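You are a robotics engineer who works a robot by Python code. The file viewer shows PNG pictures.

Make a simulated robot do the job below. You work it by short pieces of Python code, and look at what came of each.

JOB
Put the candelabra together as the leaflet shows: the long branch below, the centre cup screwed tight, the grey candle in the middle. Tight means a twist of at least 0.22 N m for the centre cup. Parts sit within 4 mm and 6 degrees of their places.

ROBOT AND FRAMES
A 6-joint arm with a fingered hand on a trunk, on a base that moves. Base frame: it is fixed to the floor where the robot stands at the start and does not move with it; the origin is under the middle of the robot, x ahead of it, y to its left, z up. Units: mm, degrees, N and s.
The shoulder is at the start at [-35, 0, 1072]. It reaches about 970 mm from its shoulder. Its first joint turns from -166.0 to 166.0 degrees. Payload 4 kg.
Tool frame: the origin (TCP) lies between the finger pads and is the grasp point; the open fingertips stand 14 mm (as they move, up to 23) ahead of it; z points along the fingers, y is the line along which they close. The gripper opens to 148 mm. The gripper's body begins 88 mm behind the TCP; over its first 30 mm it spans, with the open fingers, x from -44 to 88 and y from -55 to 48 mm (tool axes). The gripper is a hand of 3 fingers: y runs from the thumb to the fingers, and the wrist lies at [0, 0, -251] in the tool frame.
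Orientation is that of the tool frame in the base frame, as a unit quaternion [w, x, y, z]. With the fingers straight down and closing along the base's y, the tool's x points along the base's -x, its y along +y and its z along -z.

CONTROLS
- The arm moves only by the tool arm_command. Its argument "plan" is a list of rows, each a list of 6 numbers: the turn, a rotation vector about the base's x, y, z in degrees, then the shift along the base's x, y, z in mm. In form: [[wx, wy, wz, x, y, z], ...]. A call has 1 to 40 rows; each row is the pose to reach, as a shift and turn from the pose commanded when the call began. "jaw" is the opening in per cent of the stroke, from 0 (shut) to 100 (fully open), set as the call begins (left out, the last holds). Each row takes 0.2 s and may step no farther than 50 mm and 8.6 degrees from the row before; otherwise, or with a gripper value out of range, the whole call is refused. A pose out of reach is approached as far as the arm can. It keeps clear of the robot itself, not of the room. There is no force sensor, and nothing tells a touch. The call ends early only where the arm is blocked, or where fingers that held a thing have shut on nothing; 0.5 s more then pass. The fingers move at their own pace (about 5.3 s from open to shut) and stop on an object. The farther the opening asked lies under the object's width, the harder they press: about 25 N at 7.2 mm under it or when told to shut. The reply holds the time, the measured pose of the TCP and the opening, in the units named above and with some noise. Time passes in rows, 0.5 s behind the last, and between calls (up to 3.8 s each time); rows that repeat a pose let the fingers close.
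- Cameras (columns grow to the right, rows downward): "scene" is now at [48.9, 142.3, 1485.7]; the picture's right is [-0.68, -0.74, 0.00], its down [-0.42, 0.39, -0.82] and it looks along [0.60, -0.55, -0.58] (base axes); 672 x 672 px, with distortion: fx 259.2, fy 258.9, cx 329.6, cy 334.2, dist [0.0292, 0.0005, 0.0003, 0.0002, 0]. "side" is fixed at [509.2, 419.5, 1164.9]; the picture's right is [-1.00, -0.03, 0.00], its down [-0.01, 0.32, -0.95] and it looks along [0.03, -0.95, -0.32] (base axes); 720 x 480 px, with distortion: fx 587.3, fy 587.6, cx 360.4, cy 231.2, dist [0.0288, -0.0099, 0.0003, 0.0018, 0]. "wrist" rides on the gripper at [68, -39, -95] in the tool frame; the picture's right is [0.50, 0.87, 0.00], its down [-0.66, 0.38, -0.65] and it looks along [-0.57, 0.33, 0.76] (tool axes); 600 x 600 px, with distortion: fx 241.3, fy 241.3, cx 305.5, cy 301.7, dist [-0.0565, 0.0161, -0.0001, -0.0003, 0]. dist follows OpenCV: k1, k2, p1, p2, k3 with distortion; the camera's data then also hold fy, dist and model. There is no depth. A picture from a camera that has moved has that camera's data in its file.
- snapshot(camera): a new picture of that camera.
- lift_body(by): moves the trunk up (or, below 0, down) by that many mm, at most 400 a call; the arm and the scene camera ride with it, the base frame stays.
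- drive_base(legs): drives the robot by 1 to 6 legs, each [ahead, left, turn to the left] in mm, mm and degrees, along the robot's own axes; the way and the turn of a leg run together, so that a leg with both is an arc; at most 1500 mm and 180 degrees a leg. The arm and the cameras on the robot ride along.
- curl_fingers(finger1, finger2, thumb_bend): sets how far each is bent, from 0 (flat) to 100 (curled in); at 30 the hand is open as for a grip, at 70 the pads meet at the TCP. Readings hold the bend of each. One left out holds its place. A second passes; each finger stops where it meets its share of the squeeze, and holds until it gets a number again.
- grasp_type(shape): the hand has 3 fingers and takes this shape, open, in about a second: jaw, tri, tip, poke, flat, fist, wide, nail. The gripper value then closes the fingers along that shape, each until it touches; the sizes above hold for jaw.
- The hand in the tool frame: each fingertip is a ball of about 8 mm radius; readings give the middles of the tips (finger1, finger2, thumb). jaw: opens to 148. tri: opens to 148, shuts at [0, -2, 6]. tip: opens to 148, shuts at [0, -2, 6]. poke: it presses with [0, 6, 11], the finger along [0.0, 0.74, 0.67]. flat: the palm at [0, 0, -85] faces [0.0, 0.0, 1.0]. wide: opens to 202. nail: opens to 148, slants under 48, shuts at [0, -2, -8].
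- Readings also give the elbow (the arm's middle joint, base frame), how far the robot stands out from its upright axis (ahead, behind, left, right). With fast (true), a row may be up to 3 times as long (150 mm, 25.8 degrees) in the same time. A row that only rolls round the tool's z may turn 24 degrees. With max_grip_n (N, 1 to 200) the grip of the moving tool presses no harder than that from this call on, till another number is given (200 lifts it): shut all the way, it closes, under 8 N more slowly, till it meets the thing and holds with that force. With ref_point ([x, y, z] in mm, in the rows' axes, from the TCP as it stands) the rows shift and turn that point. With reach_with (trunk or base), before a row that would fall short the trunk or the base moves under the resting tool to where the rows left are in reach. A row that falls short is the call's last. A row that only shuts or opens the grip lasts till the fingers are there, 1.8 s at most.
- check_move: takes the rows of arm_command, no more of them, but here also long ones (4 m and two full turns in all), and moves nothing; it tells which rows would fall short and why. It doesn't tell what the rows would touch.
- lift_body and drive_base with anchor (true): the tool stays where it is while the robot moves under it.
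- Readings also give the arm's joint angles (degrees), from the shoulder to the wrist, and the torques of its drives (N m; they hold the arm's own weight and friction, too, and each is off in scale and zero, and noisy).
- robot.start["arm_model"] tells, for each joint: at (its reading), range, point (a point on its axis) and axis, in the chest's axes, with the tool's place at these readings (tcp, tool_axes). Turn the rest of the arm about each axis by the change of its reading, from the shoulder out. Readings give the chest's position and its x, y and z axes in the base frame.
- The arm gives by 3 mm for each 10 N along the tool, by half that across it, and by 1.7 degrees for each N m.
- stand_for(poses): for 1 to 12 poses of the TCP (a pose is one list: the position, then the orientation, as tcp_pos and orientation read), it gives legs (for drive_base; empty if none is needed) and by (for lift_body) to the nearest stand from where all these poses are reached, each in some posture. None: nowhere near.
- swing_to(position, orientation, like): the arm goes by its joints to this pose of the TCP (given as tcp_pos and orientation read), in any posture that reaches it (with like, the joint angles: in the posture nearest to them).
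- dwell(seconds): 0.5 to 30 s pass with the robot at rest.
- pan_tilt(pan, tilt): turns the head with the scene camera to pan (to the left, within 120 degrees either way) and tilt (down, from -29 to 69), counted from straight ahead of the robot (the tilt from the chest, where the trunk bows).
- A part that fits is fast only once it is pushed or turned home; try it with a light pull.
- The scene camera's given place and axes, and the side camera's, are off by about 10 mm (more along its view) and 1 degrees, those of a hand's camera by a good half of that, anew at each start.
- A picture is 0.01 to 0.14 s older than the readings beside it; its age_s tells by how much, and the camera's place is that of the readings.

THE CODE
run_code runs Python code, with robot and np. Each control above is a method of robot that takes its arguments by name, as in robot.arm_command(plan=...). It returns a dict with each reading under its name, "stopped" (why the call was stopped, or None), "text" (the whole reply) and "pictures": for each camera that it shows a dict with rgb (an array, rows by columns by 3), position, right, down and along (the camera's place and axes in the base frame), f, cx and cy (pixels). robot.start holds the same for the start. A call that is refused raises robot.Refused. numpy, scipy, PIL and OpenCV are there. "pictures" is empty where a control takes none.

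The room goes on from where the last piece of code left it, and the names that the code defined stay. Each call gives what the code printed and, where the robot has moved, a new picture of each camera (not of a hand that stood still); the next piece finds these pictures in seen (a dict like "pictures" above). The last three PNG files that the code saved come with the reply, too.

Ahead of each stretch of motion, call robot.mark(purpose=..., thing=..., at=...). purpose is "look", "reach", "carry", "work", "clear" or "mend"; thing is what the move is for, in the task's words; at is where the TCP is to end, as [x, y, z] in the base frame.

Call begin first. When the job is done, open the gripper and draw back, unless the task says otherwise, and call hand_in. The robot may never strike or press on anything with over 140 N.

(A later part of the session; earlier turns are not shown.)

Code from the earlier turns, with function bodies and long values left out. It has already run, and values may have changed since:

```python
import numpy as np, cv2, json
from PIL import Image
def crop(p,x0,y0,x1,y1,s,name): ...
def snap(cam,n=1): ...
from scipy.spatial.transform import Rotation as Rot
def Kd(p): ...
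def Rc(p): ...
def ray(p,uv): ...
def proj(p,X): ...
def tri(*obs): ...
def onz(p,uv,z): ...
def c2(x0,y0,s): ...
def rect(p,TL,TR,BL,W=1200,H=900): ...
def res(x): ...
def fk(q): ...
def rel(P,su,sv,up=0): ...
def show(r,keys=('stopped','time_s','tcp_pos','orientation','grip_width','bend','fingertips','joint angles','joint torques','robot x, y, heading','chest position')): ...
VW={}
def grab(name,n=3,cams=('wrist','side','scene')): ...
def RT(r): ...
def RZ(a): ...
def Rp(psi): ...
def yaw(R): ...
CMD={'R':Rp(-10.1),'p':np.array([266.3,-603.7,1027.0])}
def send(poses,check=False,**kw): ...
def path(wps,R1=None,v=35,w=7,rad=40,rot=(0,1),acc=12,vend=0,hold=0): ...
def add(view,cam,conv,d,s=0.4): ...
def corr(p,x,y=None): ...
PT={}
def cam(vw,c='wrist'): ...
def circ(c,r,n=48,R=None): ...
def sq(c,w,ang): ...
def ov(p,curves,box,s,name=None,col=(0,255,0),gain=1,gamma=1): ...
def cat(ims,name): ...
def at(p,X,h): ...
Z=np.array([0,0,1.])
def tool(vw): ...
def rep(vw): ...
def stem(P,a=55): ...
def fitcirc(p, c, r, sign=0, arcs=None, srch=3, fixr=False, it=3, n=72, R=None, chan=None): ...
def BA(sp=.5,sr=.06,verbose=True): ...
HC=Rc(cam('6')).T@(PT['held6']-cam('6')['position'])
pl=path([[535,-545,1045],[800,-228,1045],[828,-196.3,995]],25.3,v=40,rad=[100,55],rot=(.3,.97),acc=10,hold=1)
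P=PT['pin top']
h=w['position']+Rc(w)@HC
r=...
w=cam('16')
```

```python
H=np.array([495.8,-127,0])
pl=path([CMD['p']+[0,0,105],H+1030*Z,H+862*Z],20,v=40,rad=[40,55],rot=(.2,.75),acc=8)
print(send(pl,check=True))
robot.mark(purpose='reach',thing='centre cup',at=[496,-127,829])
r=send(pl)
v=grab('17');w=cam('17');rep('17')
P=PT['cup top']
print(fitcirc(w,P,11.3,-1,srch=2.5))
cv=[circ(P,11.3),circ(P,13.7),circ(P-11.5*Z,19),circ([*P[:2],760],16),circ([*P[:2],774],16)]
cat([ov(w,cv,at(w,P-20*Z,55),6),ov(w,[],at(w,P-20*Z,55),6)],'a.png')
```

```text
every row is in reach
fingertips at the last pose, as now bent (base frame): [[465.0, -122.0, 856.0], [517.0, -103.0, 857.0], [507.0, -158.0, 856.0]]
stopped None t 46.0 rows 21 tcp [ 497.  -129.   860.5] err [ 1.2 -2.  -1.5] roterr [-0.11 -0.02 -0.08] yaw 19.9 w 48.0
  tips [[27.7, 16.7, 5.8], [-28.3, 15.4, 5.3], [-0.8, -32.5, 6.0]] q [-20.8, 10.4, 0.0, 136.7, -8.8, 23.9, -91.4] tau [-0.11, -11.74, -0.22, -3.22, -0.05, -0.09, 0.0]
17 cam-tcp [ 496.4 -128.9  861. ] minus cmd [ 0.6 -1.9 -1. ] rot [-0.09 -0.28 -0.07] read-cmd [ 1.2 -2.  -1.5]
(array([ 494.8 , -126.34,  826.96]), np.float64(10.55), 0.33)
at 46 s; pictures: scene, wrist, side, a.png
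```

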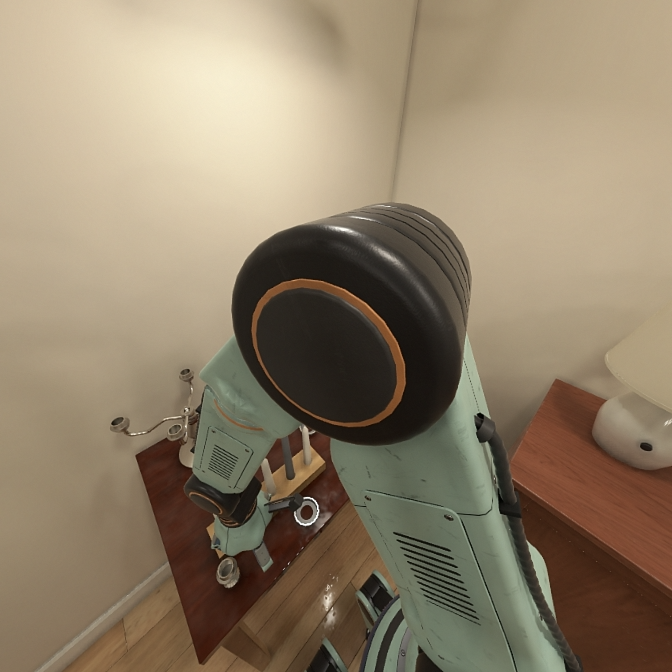

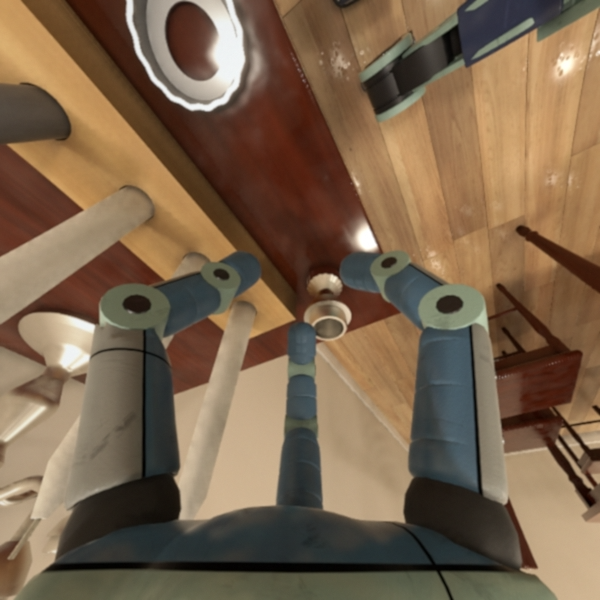

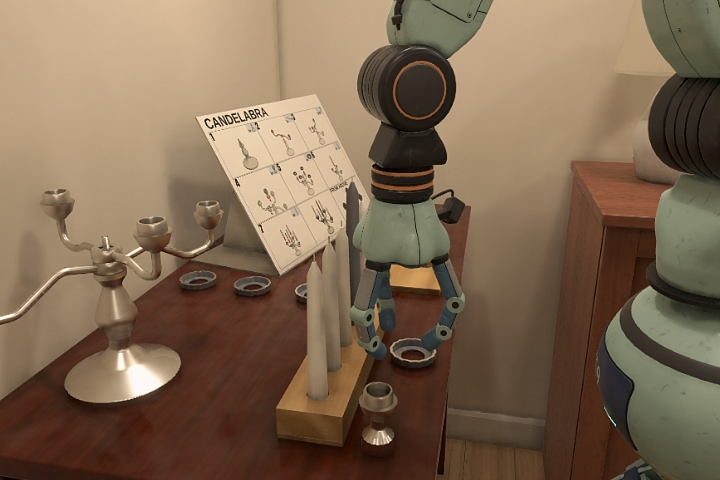

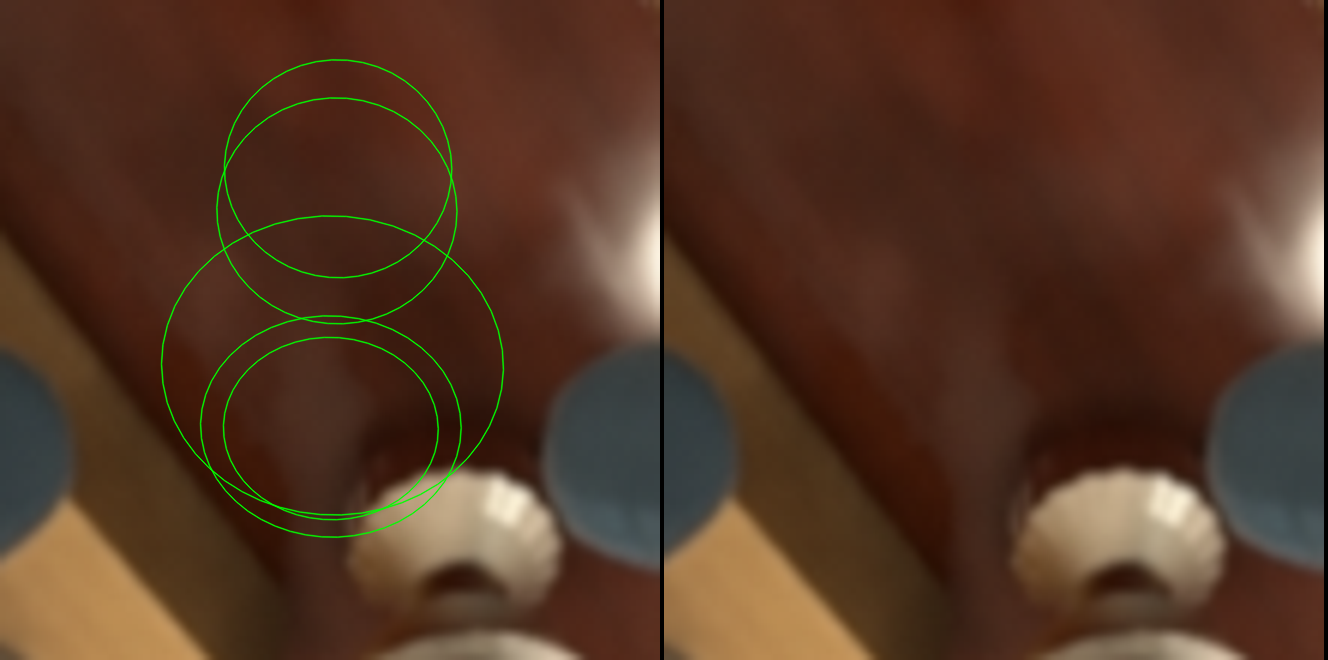

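```python
s17=cam('17','side')
X,e=tri((w,(330,327)),(s17,(378,390)));print(X,e)
f1=fitcirc(w,X,11.3,-1,srch=2.5);f2=fitcirc(s17,X,11.3,-1,srch=2.5);print(f1,f2)
X,e=tri((w,proj(w,f1[0])[0]),(s17,proj(s17,f2[0])[0]));print(X,e)
P=f1[0].copy();P=onz(w,proj(w,P)[0],827.3);print(P)
def cupm(P): return [circ(P,11.3),circ(P,13.7),circ(P-11.5*Z,19),circ(P-67.5*Z,16),circ(P-53.5*Z,16)]
cv=cupm(P)
cat([ov(w,cv,at(w,P-25*Z,45),7),ov(s17,cv,at(s17,P-30*Z,45),7)],'a.png')
cat([ov(w,[],at(w,P-25*Z,45),7),ov(s17,[],at(s17,P-30*Z,45),7,gamma=.6)],'b.png')
d=np.abs(VW['17']['side']['rgb']-VW['16']['side']['rgb']).mean(2);Image.fromarray(np.clip(d*6,0,255).astype(np.uint8)).save('c.png')
```

```text
[516.9 -72.4 827.4] [0.4, 0.4]
(array([518.69, -71.97, 827.4 ]), np.float64(11.61), 0.05) (array([517.33, -73.77, 827.4 ]), np.float64(11.91), 0.19)
[517.7 -72.8 828.3] [0.4, 0.4]
[518.75070275 -71.879149   827.3       ]
at 46 s; pictures: a.png, b.png, c.png
```

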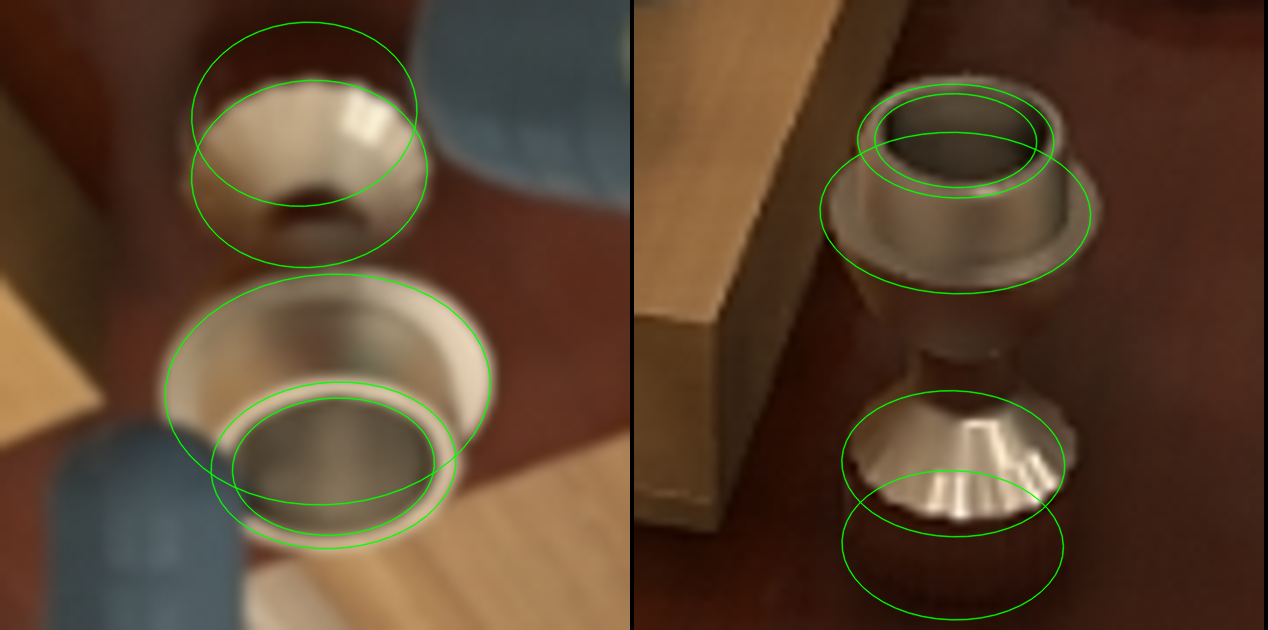

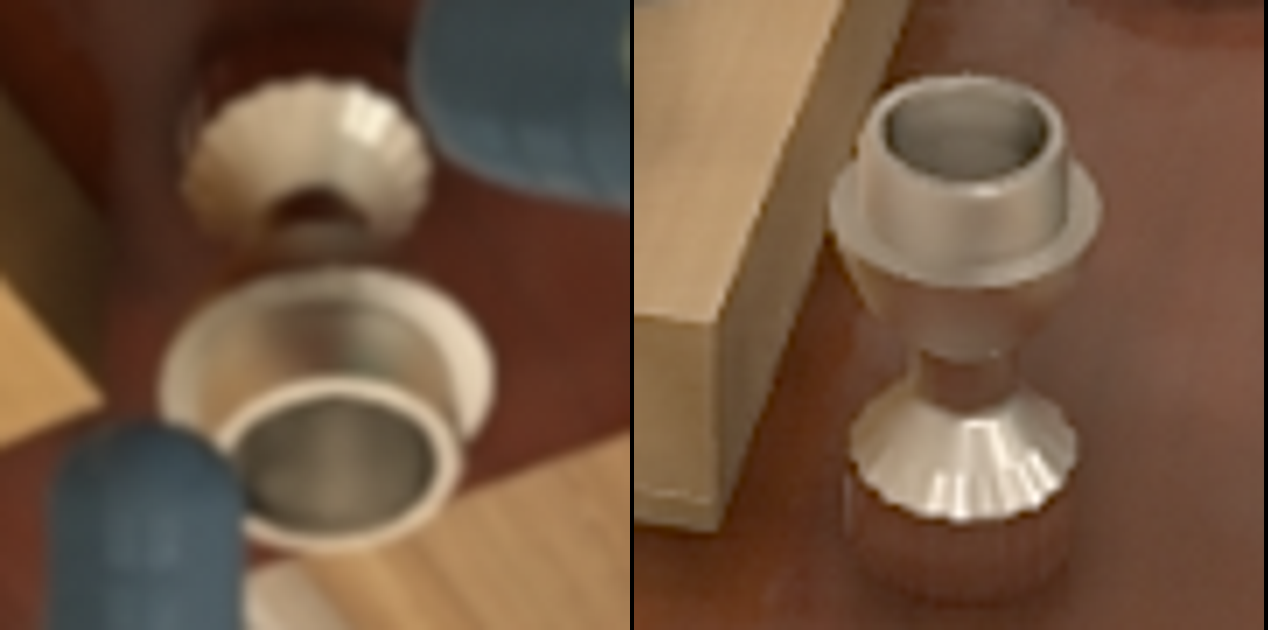

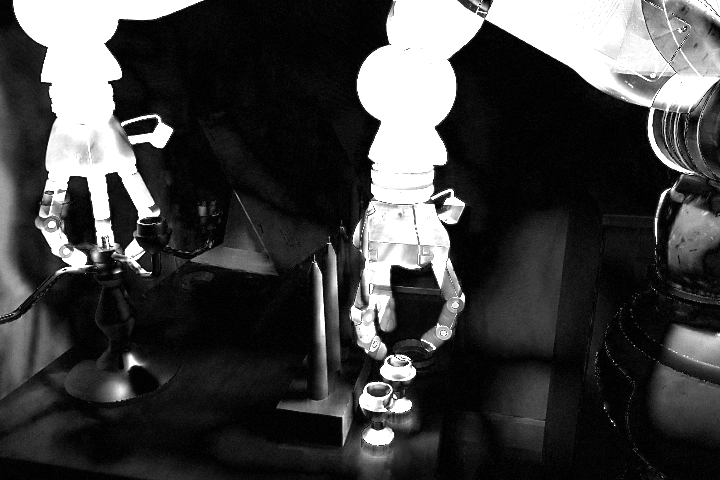

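```python
H=np.array([517.5,-71.7,0])
pl=path([H+862*Z,H+830*Z],20,v=20,rad=22,acc=6)
print(send(pl,check=True))
robot.mark(purpose='reach',thing='centre cup',at=[518,-72.6,829.7])
r=send(pl)
v=grab('18');w=cam('18');rep('18');s=cam('18','side')
P=np.array([518,-72.6,828])
f1=fitcirc(w,P,11.6,-1,srch=2.5);print(f1, f1[0]-tool('18')[1])
cv=cupm(f1[0])
cat([ov(w,cv,at(w,P-15*Z,65),5),ov(s,[],at(s,P-15*Z,55),6,gamma=.7)],'a.png')
```

```text
every row is in reach
fingertips at the last pose, as now bent (base frame): [[487.0, -67.0, 824.0], [539.0, -48.0, 824.0], [529.0, -103.0, 824.0]]
stopped None t 47.8 rows 8 tcp [518.6 -73.1 830.8] err [ 1.1 -1.4  0.8] roterr [-0.23 -0.04 -0.08] yaw 19.9 w 48.0
  tips [[27.7, 16.7, 5.8], [-28.3, 15.4, 5.3], [-0.8, -32.5, 6.0]] q [-28.5, 18.8, 0.0, 130.7, -12.7, 22.3, -80.1] tau [-0.75, -14.25, 0.14, -2.75, -0.11, -0.05, 0.04]
18 cam-tcp [518.4 -72.2 830. ] minus cmd [ 0.9 -0.5 -0. ] rot [-0.04 -0.23 -0.02] read-cmd [ 1.1 -1.4  0.8]
(array([518.18, -71.57, 828.  ]), np.float64(11.83), 0.05) [-0.24191456  0.67093904 -1.95072748]
at 48 s; pictures: scene, wrist, side, a.png
```

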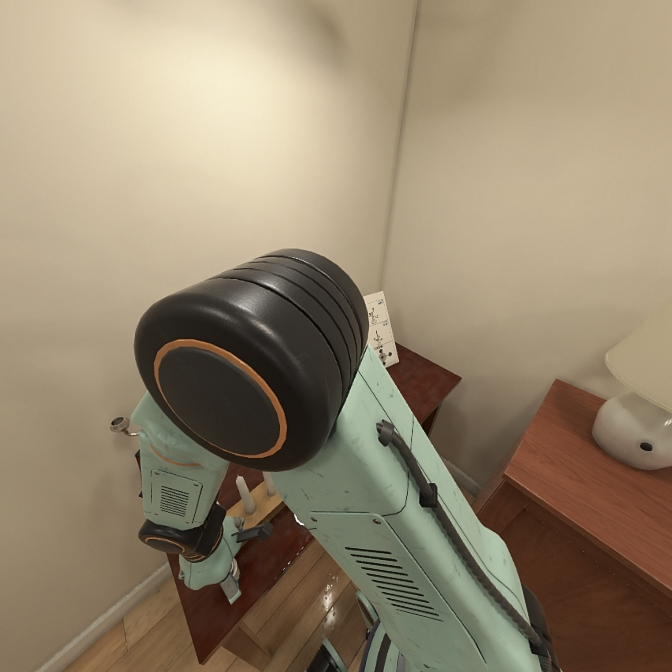

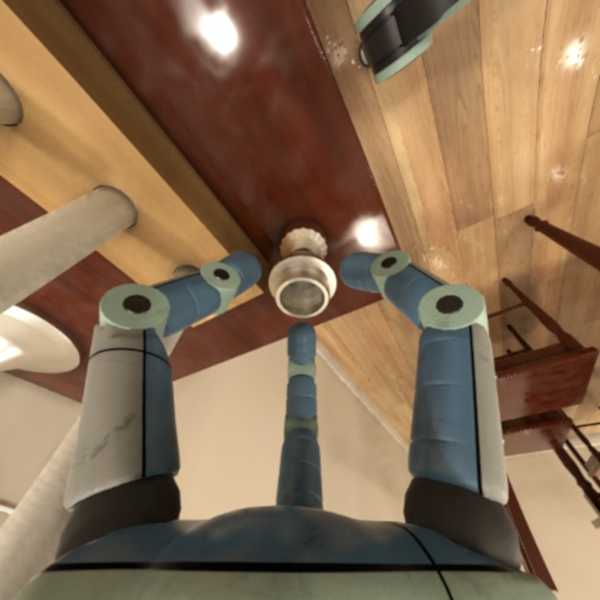

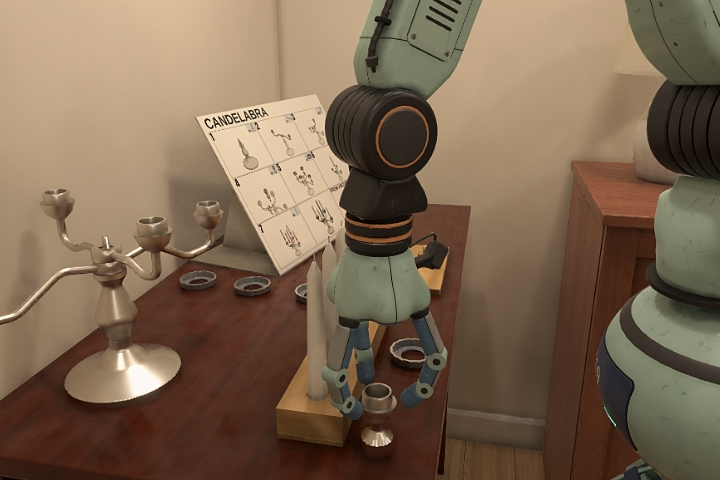

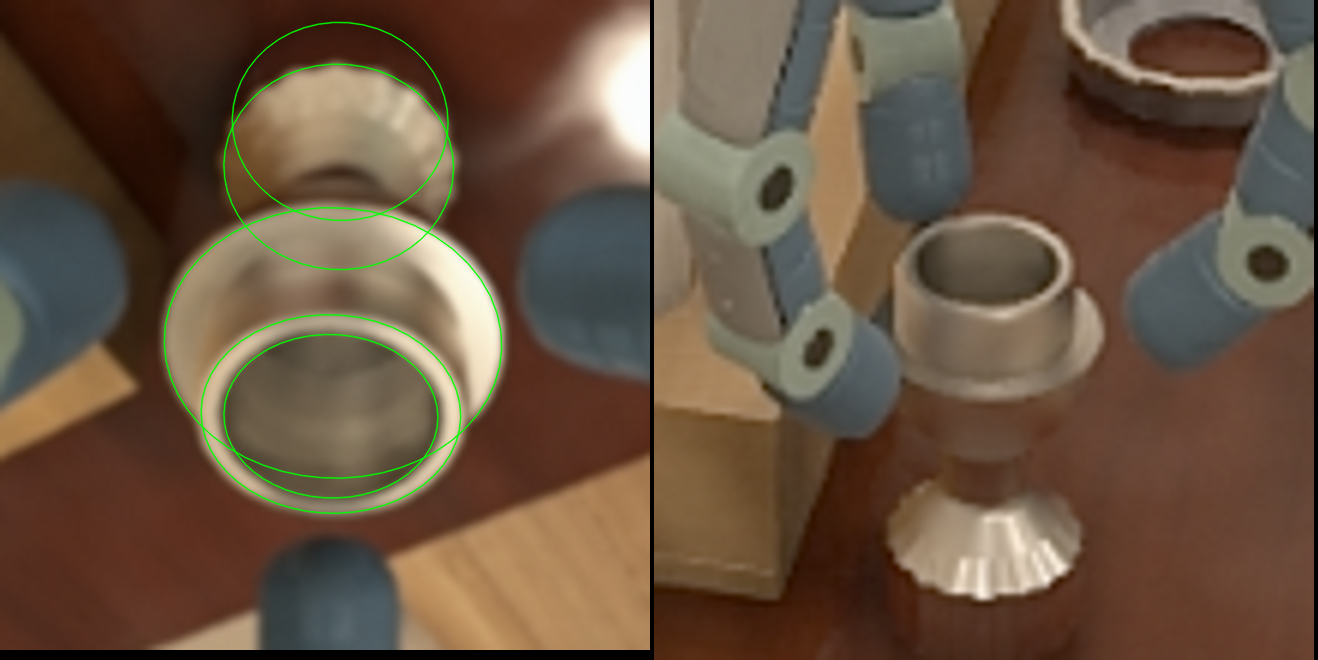

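```python
r=send([(CMD['R'],CMD['p']+[-0.5,0.0,-1.0])]*7,jaw=0)
v=grab('19');rep('19')
if 22<r['grip_width']<34:
    robot.mark(purpose='carry',thing='centre cup',at=[829,-195,1005])
    r=send(path([CMD['p']+[0,0,60]],v=20,acc=5))
v=grab('20');w=cam('20');rep('20');s=cam('20','side')
R,t=tool('20');P=t-1.2*Z
f1=fitcirc(w,P,11.7,-1,srch=2.5);print(f1, f1[0]-t)
cv=cupm(f1[0])
cat([ov(w,cv,at(w,P-15*Z,65),5),ov(s,cv,at(s,P-25*Z,55),6,gamma=.7)],'a.png')
```

```text
stopped None t 49.6 rows 7 tcp [518.6 -72.6 829.1] err [ 1.6 -0.9  0.1] roterr [-0.11 -0.02 -0.19] yaw 19.8 w 24.8
  tips [[18.2, 10.6, 5.0], [-16.0, 9.5, 6.1], [-0.3, -16.6, 5.3]] q [-28.5, 18.9, 0.0, 130.8, -12.6, 22.1, -80.1] tau [-0.94, -13.6, -0.03, -3.74, -0.12, 0.03, 0.01]
19 cam-tcp [518.2 -72.8 828. ] minus cmd [ 1.2 -1.1 -1. ] rot [-0.01 -0.18 -0.15] read-cmd [ 1.6 -0.9  0.1]
stopped None t 51.1 rows 6 tcp [517.9 -71.2 889.4] err [0.9 0.5 0.4] roterr [-0.21 -0.15 -0.08] yaw 19.9 w 24.8
  tips [[18.2, 10.6, 5.0], [-16.0, 9.5, 6.1], [-0.3, -16.6, 5.3]] q [-29.4, 10.2, 0.0, 129.7, -9.4, 31.8, -83.0] tau [-0.77, -12.27, -0.12, -4.79, 0.03, 0.03, -0.07]
20 cam-tcp [518.  -72.4 889.4] minus cmd [ 1.  -0.7  0.4] rot [-0.11 -0.27 -0.12] read-cmd [0.9 0.5 0.4]
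(array([516.5 , -70.49, 888.22]), np.float64(11.72), 0.22) [-1.48659681  1.93468403 -1.20149982]
at 51 s; pictures: scene, wrist, side, a.png
```

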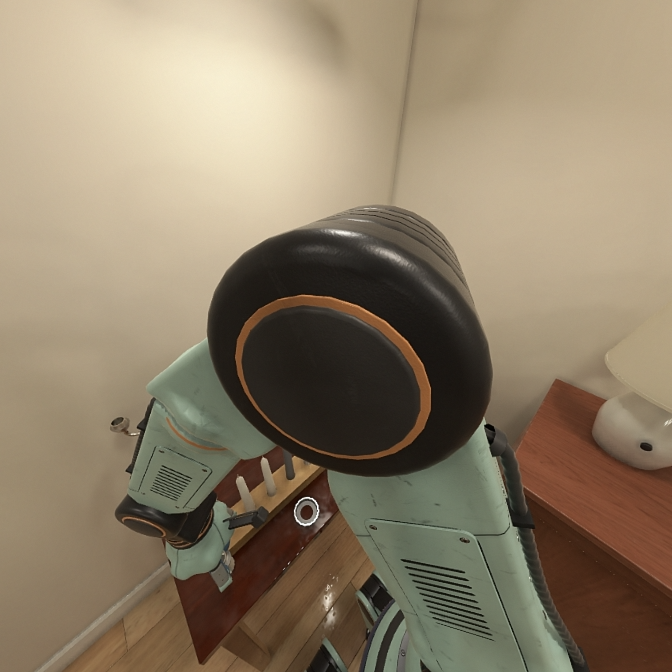

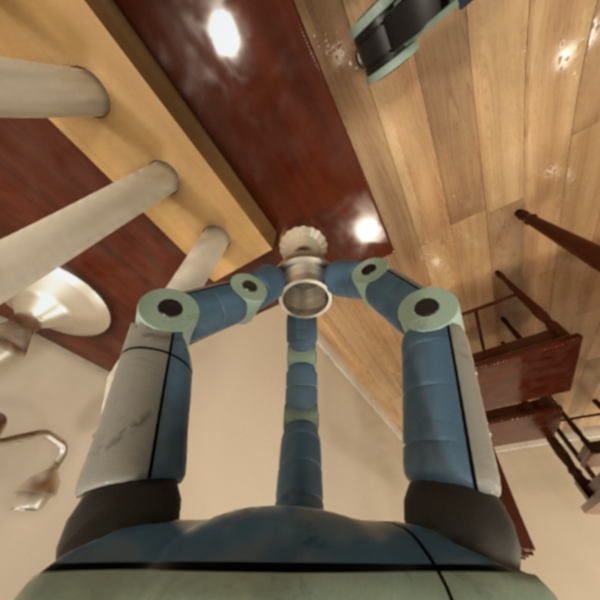

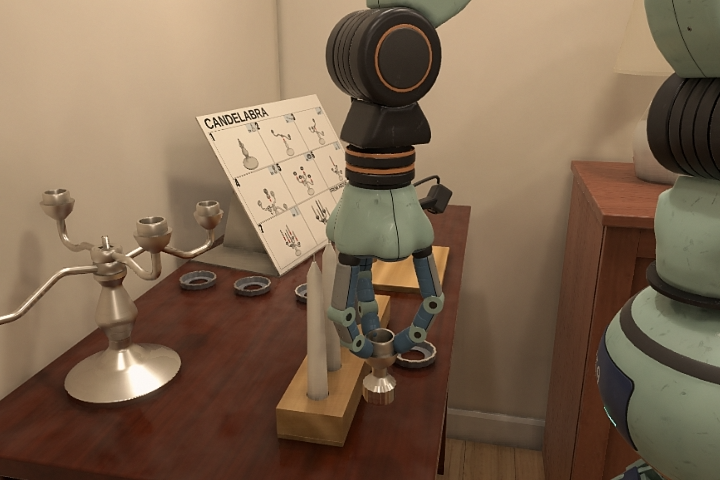

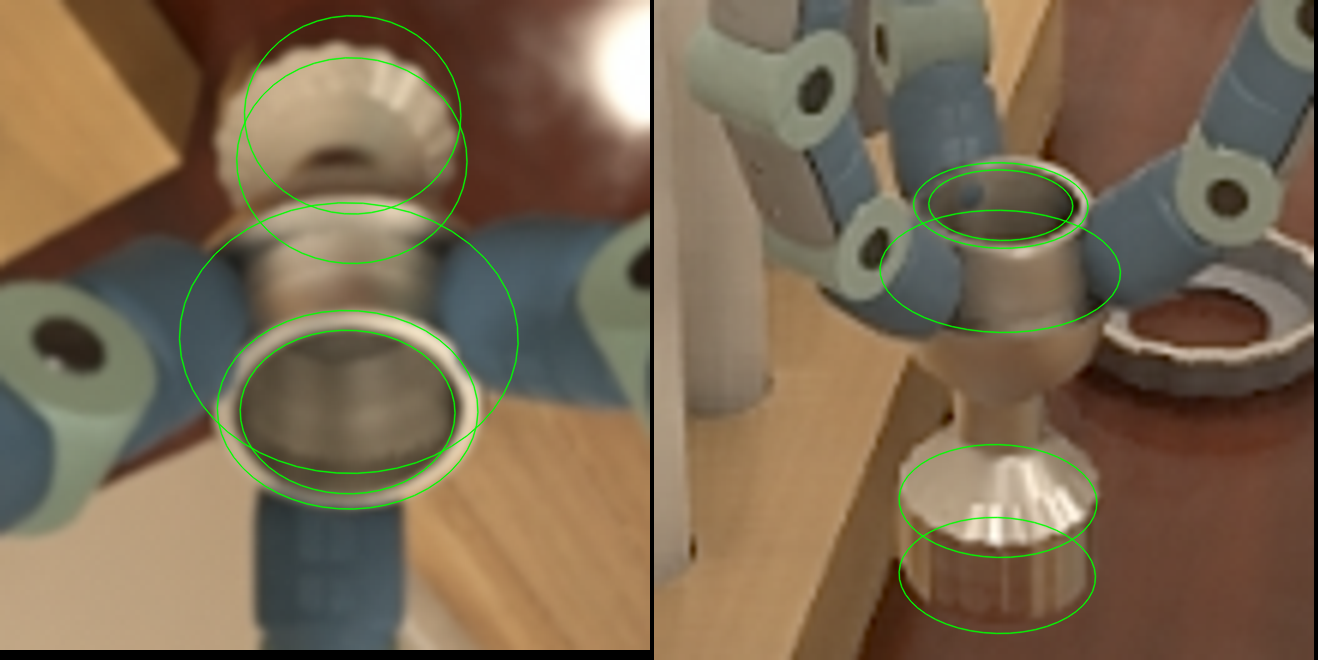

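```python
def tri2(pa,Xa,pb,Xb):
    # point on pa's ray nearest to pb's ray
    o,v=ray(pa,proj(pa,Xa)[0]);o2,v2=ray(pb,proj(pb,Xb)[0])
    s=np.linalg.lstsq(np.c_[v,-v2],o2-o,rcond=None)[0];return o+s[0]*v,np.linalg.norm(o+s[0]*v-o2-s[1]*v2)
ims=[]
for vw,top0,bot0 in (('18',np.array([518.2,-71.6,828]),np.array([518.2,-71.6,774.5])),('20',np.array([516.5,-70.5,888.2]),np.array([517,-73.5,834.7]))):
    w=cam(vw);s=cam(vw,'side')
    a=fitcirc(w,top0,11.7,-1,srch=1.5,fixr=True);b=fitcirc(s,top0,11.7,-1,srch=2.5,fixr=True)
    c=fitcirc(w,bot0,16.3,1,srch=1.5,arcs=[(140,320)],fixr=True);d=fitcirc(s,bot0,16.3,1,srch=2.5,arcs=[(0,180)],fixr=True)
    print(vw,a,b,c,d);T=tri2(w,a[0],s,b[0]);Bm=tri2(w,c[0],s,d[0]);print(T,Bm,T[0]-Bm[0])
    ims+=[ov(w,[circ(a[0],11.7),circ(c[0],16.3)],(265,215,345,325),6),ov(s,[circ(b[0],11.7),circ(d[0],16.3)],at(s,top0-30*Z,45),7)]
cat(ims[:2],'a.png');cat(ims[2:],'b.png')
```

```text
18 (array([518.16, -71.59, 828.  ]), 11.7, 0.11) (array([518.09, -70.75, 828.  ]), 11.7, 0.15) (array([518.52, -71.27, 774.5 ]), 16.3, 0.16) (array([518.31, -72.96, 774.5 ]), 16.3, 0.18)
(array([518.3308436 , -71.40290722, 827.70139849]), np.float64(0.26537365203527913)) (array([518.16726706, -71.65581424, 775.44953415]), np.float64(0.14620310290572708)) [ 0.16357654  0.25290702 52.25186434]
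20 (array([516.49, -70.48, 888.2 ]), 11.7, 0.2) (array([515.86, -69.91, 888.2 ]), 11.7, 0.28) (array([516.87, -72.93, 834.7 ]), 16.3, 0.16) (array([516.33, -74.84, 834.7 ]), 16.3, 0.19)
(array([516.47999142, -70.49137621, 888.21770609]), np.float64(0.6872947623192083)) (array([516.48859948, -73.34351525, 835.74138784]), np.float64(0.16781722843567257)) [-8.60806058e-03  2.85213904e+00  5.24763183e+01]
at 51 s; pictures: a.png, b.png
```

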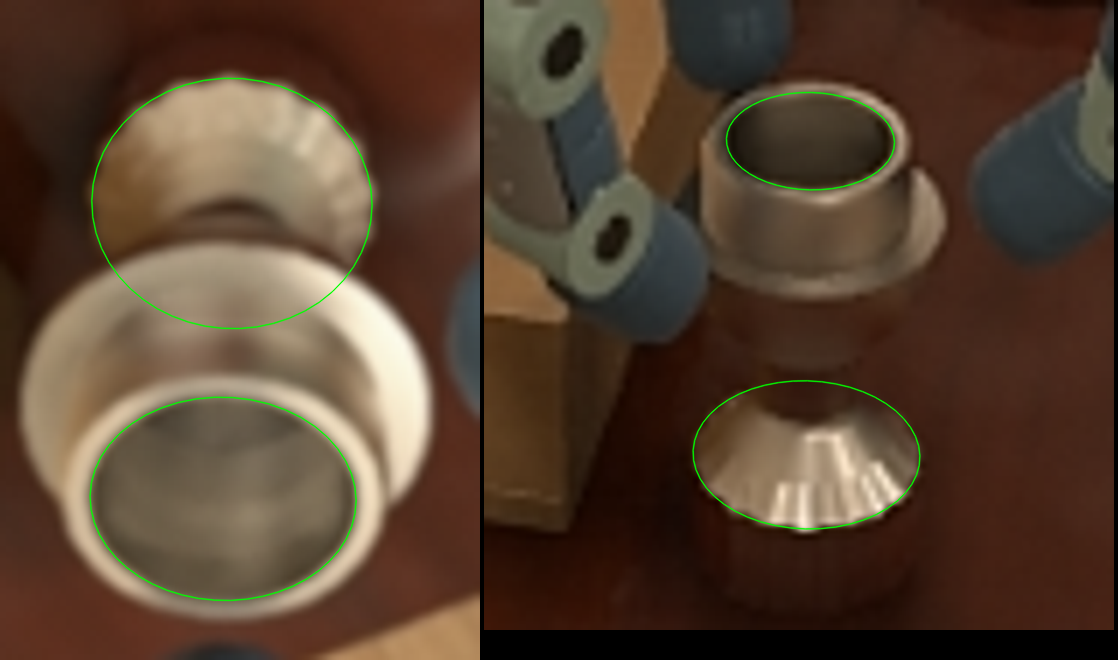

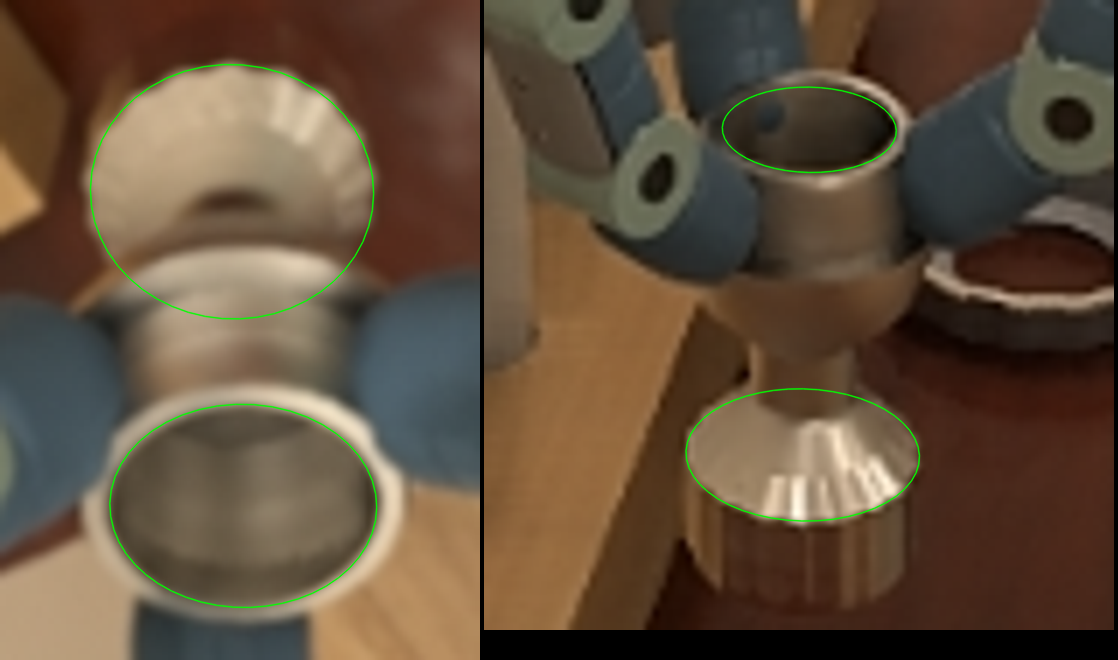

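```python
def align(a,b):
    a=a/np.linalg.norm(a);b=b/np.linalg.norm(b);c=np.cross(a,b);n=np.linalg.norm(c)
    return np.eye(3) if n<1e-9 else Rot.from_rotvec(c/n*np.arctan2(n,a@b)).as_matrix()
def hold(vw,bot,axis):
    R,t=tool(vw);axis=np.array(axis,float);return {'b':R.T@(np.array(bot)-t),'a':R.T@axis/np.linalg.norm(axis)}
def pose_for(G,bot,psi,err=(0,0,0),rerr=(0,0,0)):
    R=Rp(psi);R=align(R@G['a'],Z)@R
    return Rot.from_rotvec(-np.array(rerr,float),degrees=True).as_matrix()@R,np.array(bot,float)-R@G['b']-np.array(err)
G=hold('20',[516.75,-73.9,820],[-0.2,2.6,52.3]);print(G)
ST=np.array([828.8,-195.5,0])
R1,p1=pose_for(G,ST+949*Z,66,(0.5,-1,0),(.12,.2,0))
pl=path([[525,-72,1075],[790,-185,1075],p1],R1,v=40,rad=[60,45],rot=(.3,.95),acc=10,hold=1)
print(send(pl,check=True))
r=send(pl)
def meas_cup(vw,G,name='a.png'):
    R,t=tool(vw);b0=t+R@G['b'];ax=R@G['a'];top0=b0+68.3*ax;bot0=b0+16*ax
    w=cam(vw);s=cam(vw,'side');az=lambda p:np.degrees(np.arctan2(*(p['position']-b0)[1::-1]))
    a=fitcirc(w,top0,11.7,-1,srch=1.5,fixr=True);c=fitcirc(w,bot0,16.3,0,srch=1.2,arcs=[(az(w)-90,az(w)+90)],fixr=True)
    print('pred bottom',b0.round(1),'axis',ax.round(3),'top shift',(a[0]-top0).round(1),'knurl shift',(c[0]-bot0).round(1))
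    cv=[circ(top0,13.7),circ(bot0,16.3),circ(b0,16.3),circ(ST+927*Z,15.5),circ(ST+940.3*Z,4)]
    cat([ov(w,cv,(255,190,355,330),6),ov(s,cv,(60,150,150,290),6)],name)
v=grab('21');rep('21');meas_cup('21',G)
cat([ov(cam('21'),[],(255,190,355,330),6),ov(cam('21','side'),[],(60,150,150,290),6)],'b.png')
```

```text
{'b': array([ 1.92924015, -0.73099957, 69.41753408]), 'a': array([-0.01710283,  0.04459823, -0.99885859])}
every row is in reach
fingertips at the last pose, as now bent (base frame): [[813.0, -208.0, 1013.0], [829.0, -177.0, 1013.0], [847.0, -203.0, 1013.0]]
stopped None t 55.2 rows 19 tcp [ 830.2 -198.3 1017.3] err [-0.6 -3.5 -1.1] roterr [-0.04 -0.04  0.17] yaw 66.2 w 24.1
  tips [[19.2, 12.4, 4.2], [-15.4, 10.4, 6.6], [-0.3, -16.6, 5.3]] q [-9.1, 44.3, 0.0, 41.4, 0.2, 86.4, -157.3] tau [-0.67, -23.83, -0.23, -7.41, 0.02, -0.06, -0.01]
21 cam-tcp [ 830.3 -197.9 1017.9] minus cmd [-0.5 -3.1 -0.5] rot [-0.04  0.03  0.17] read-cmd [-0.6 -3.5 -1.1]
pred bottom [ 828.1 -197.8  948.5] axis [-0.003  0.003  1.   ] top shift [-0.6 -0.  -0. ] knurl shift [-0.2 -0.1 -0. ]
at 55 s; pictures: scene, wrist, side, a.png, b.png
```

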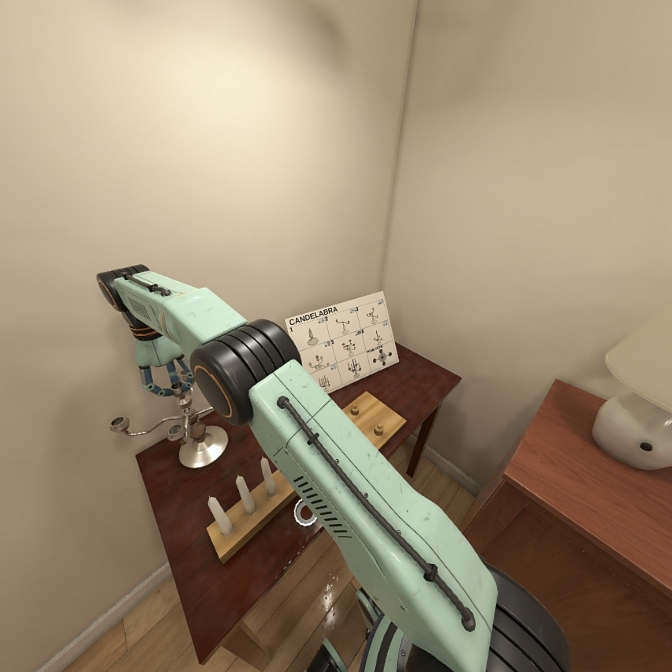

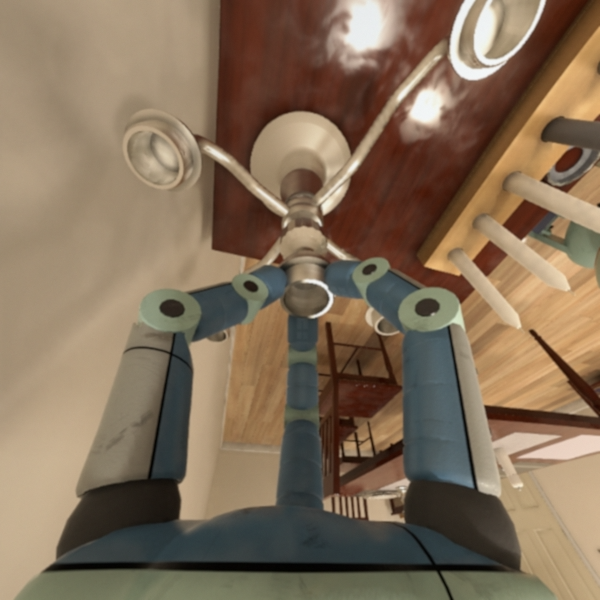

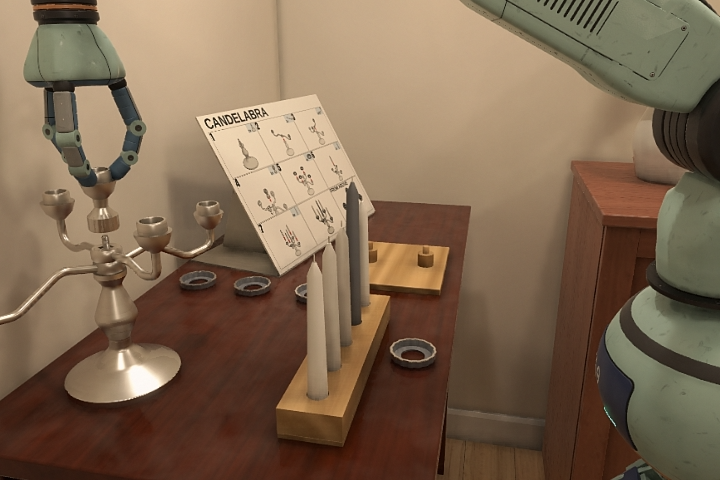

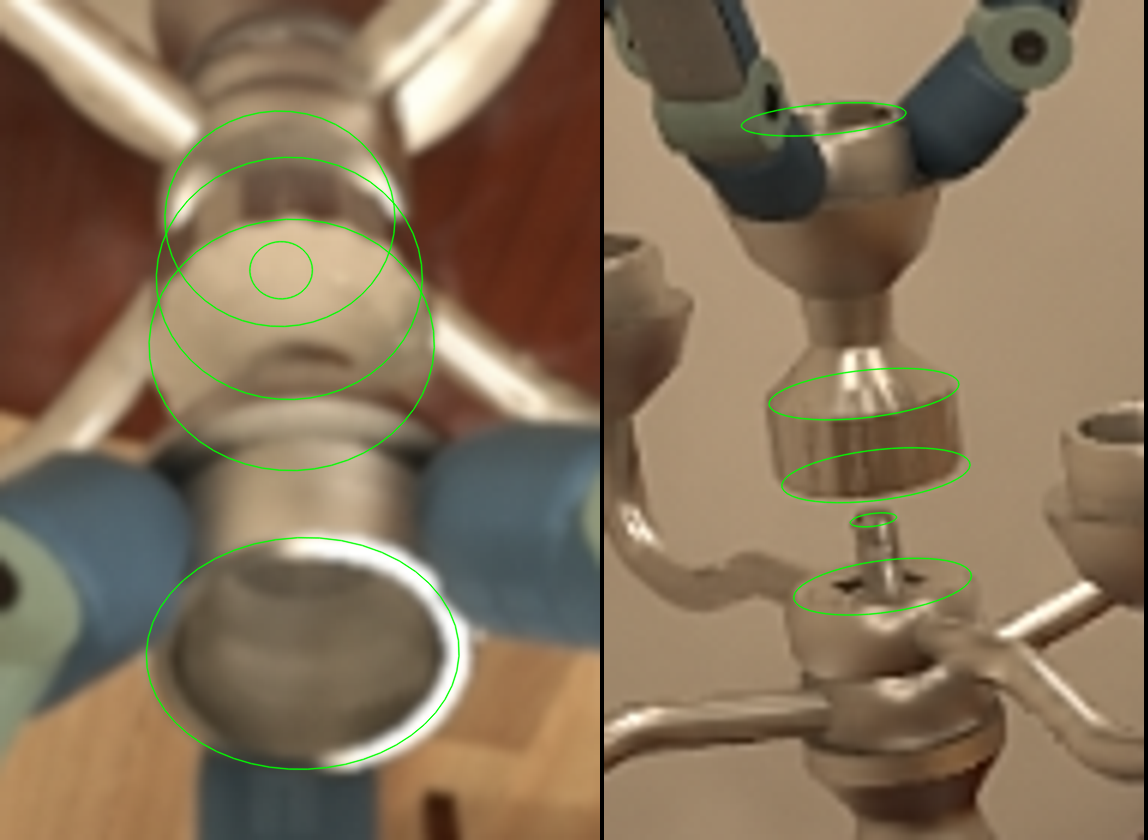

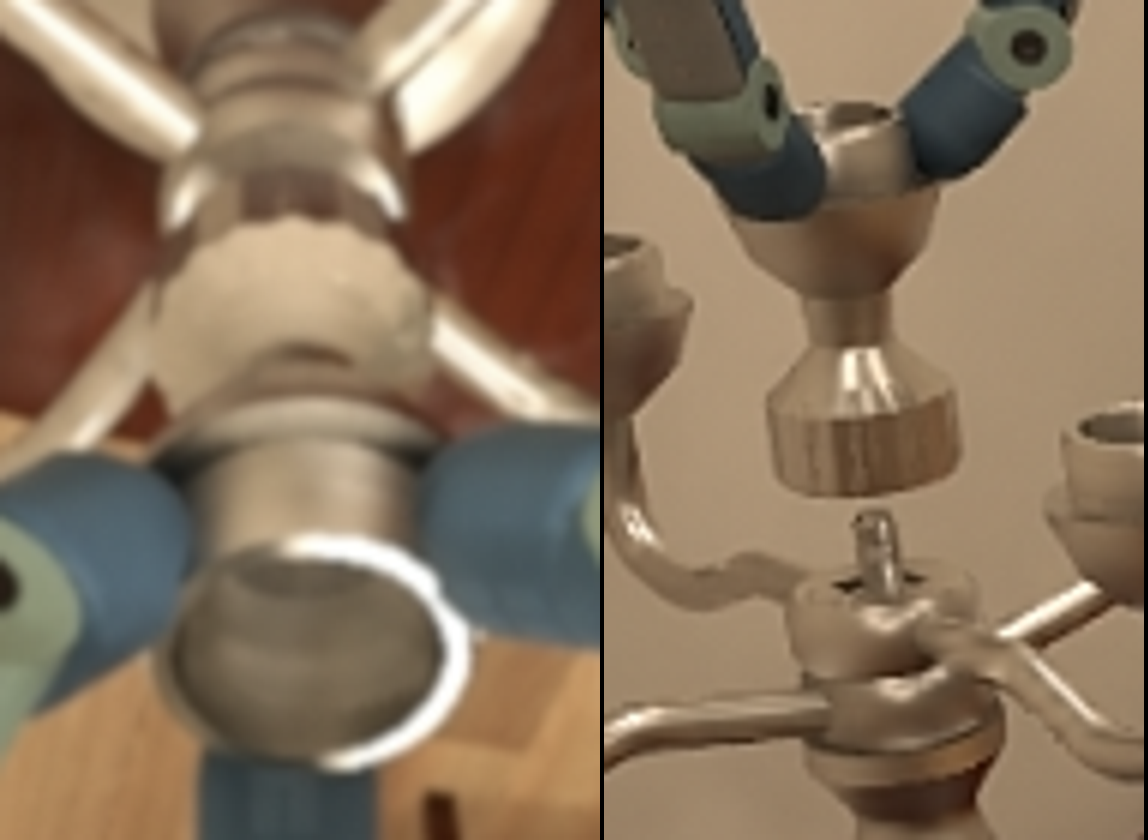

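```python
def footfit(vw):
    w=cam(vw);az=np.degrees(np.arctan2(*(w['position']-ST)[1::-1]))
    return fitcirc(w,ST+766.7*Z,66.3,1,arcs=[(az-85,az+85)],fixr=True)
print(footfit('21'))
r=send(path([CMD['p']+[0.2,2.0,-6]],v=3,acc=2))
v=grab('22');rep('22');meas_cup('22',G);print(footfit('22'))
cat([ov(cam('22'),[],(255,190,355,330),6),ov(cam('22','side'),[],(75,200,140,290),9)],'b.png')
```

```text
(array([ 827.58, -195.36,  766.7 ]), 66.3, 0.06)
stopped None t 56.2 rows 4 tcp [ 831.4 -194.5 1010.6] err [ 0.4 -1.7 -1.8] roterr [-0.04 -0.04  0.17] yaw 66.2 w 24.3
  tips [[19.3, 11.7, 5.7], [-15.4, 10.4, 6.6], [-0.1, -16.2, 4.0]] q [-9.3, 44.6, 0.0, 41.9, 0.2, 85.7, -157.1] tau [-0.53, -24.16, -0.08, -7.37, 0.04, -0.06, -0.01]
22 cam-tcp [ 831.5 -195.6 1011.5] minus cmd [ 0.6 -2.9 -0.9] rot [-0.01  0.06  0.11] read-cmd [ 0.4 -1.7 -1.8]
pred bottom [ 829.3 -195.5  942.1] axis [-0.003  0.002  1.   ] top shift [-0.9  0.2 -0. ] knurl shift [ 0.1 -0.2 -0. ]
(array([ 828.  , -195.39,  766.7 ]), 66.3, 0.08)
at 56 s; pictures: scene, wrist, side, a.png, b.png
```

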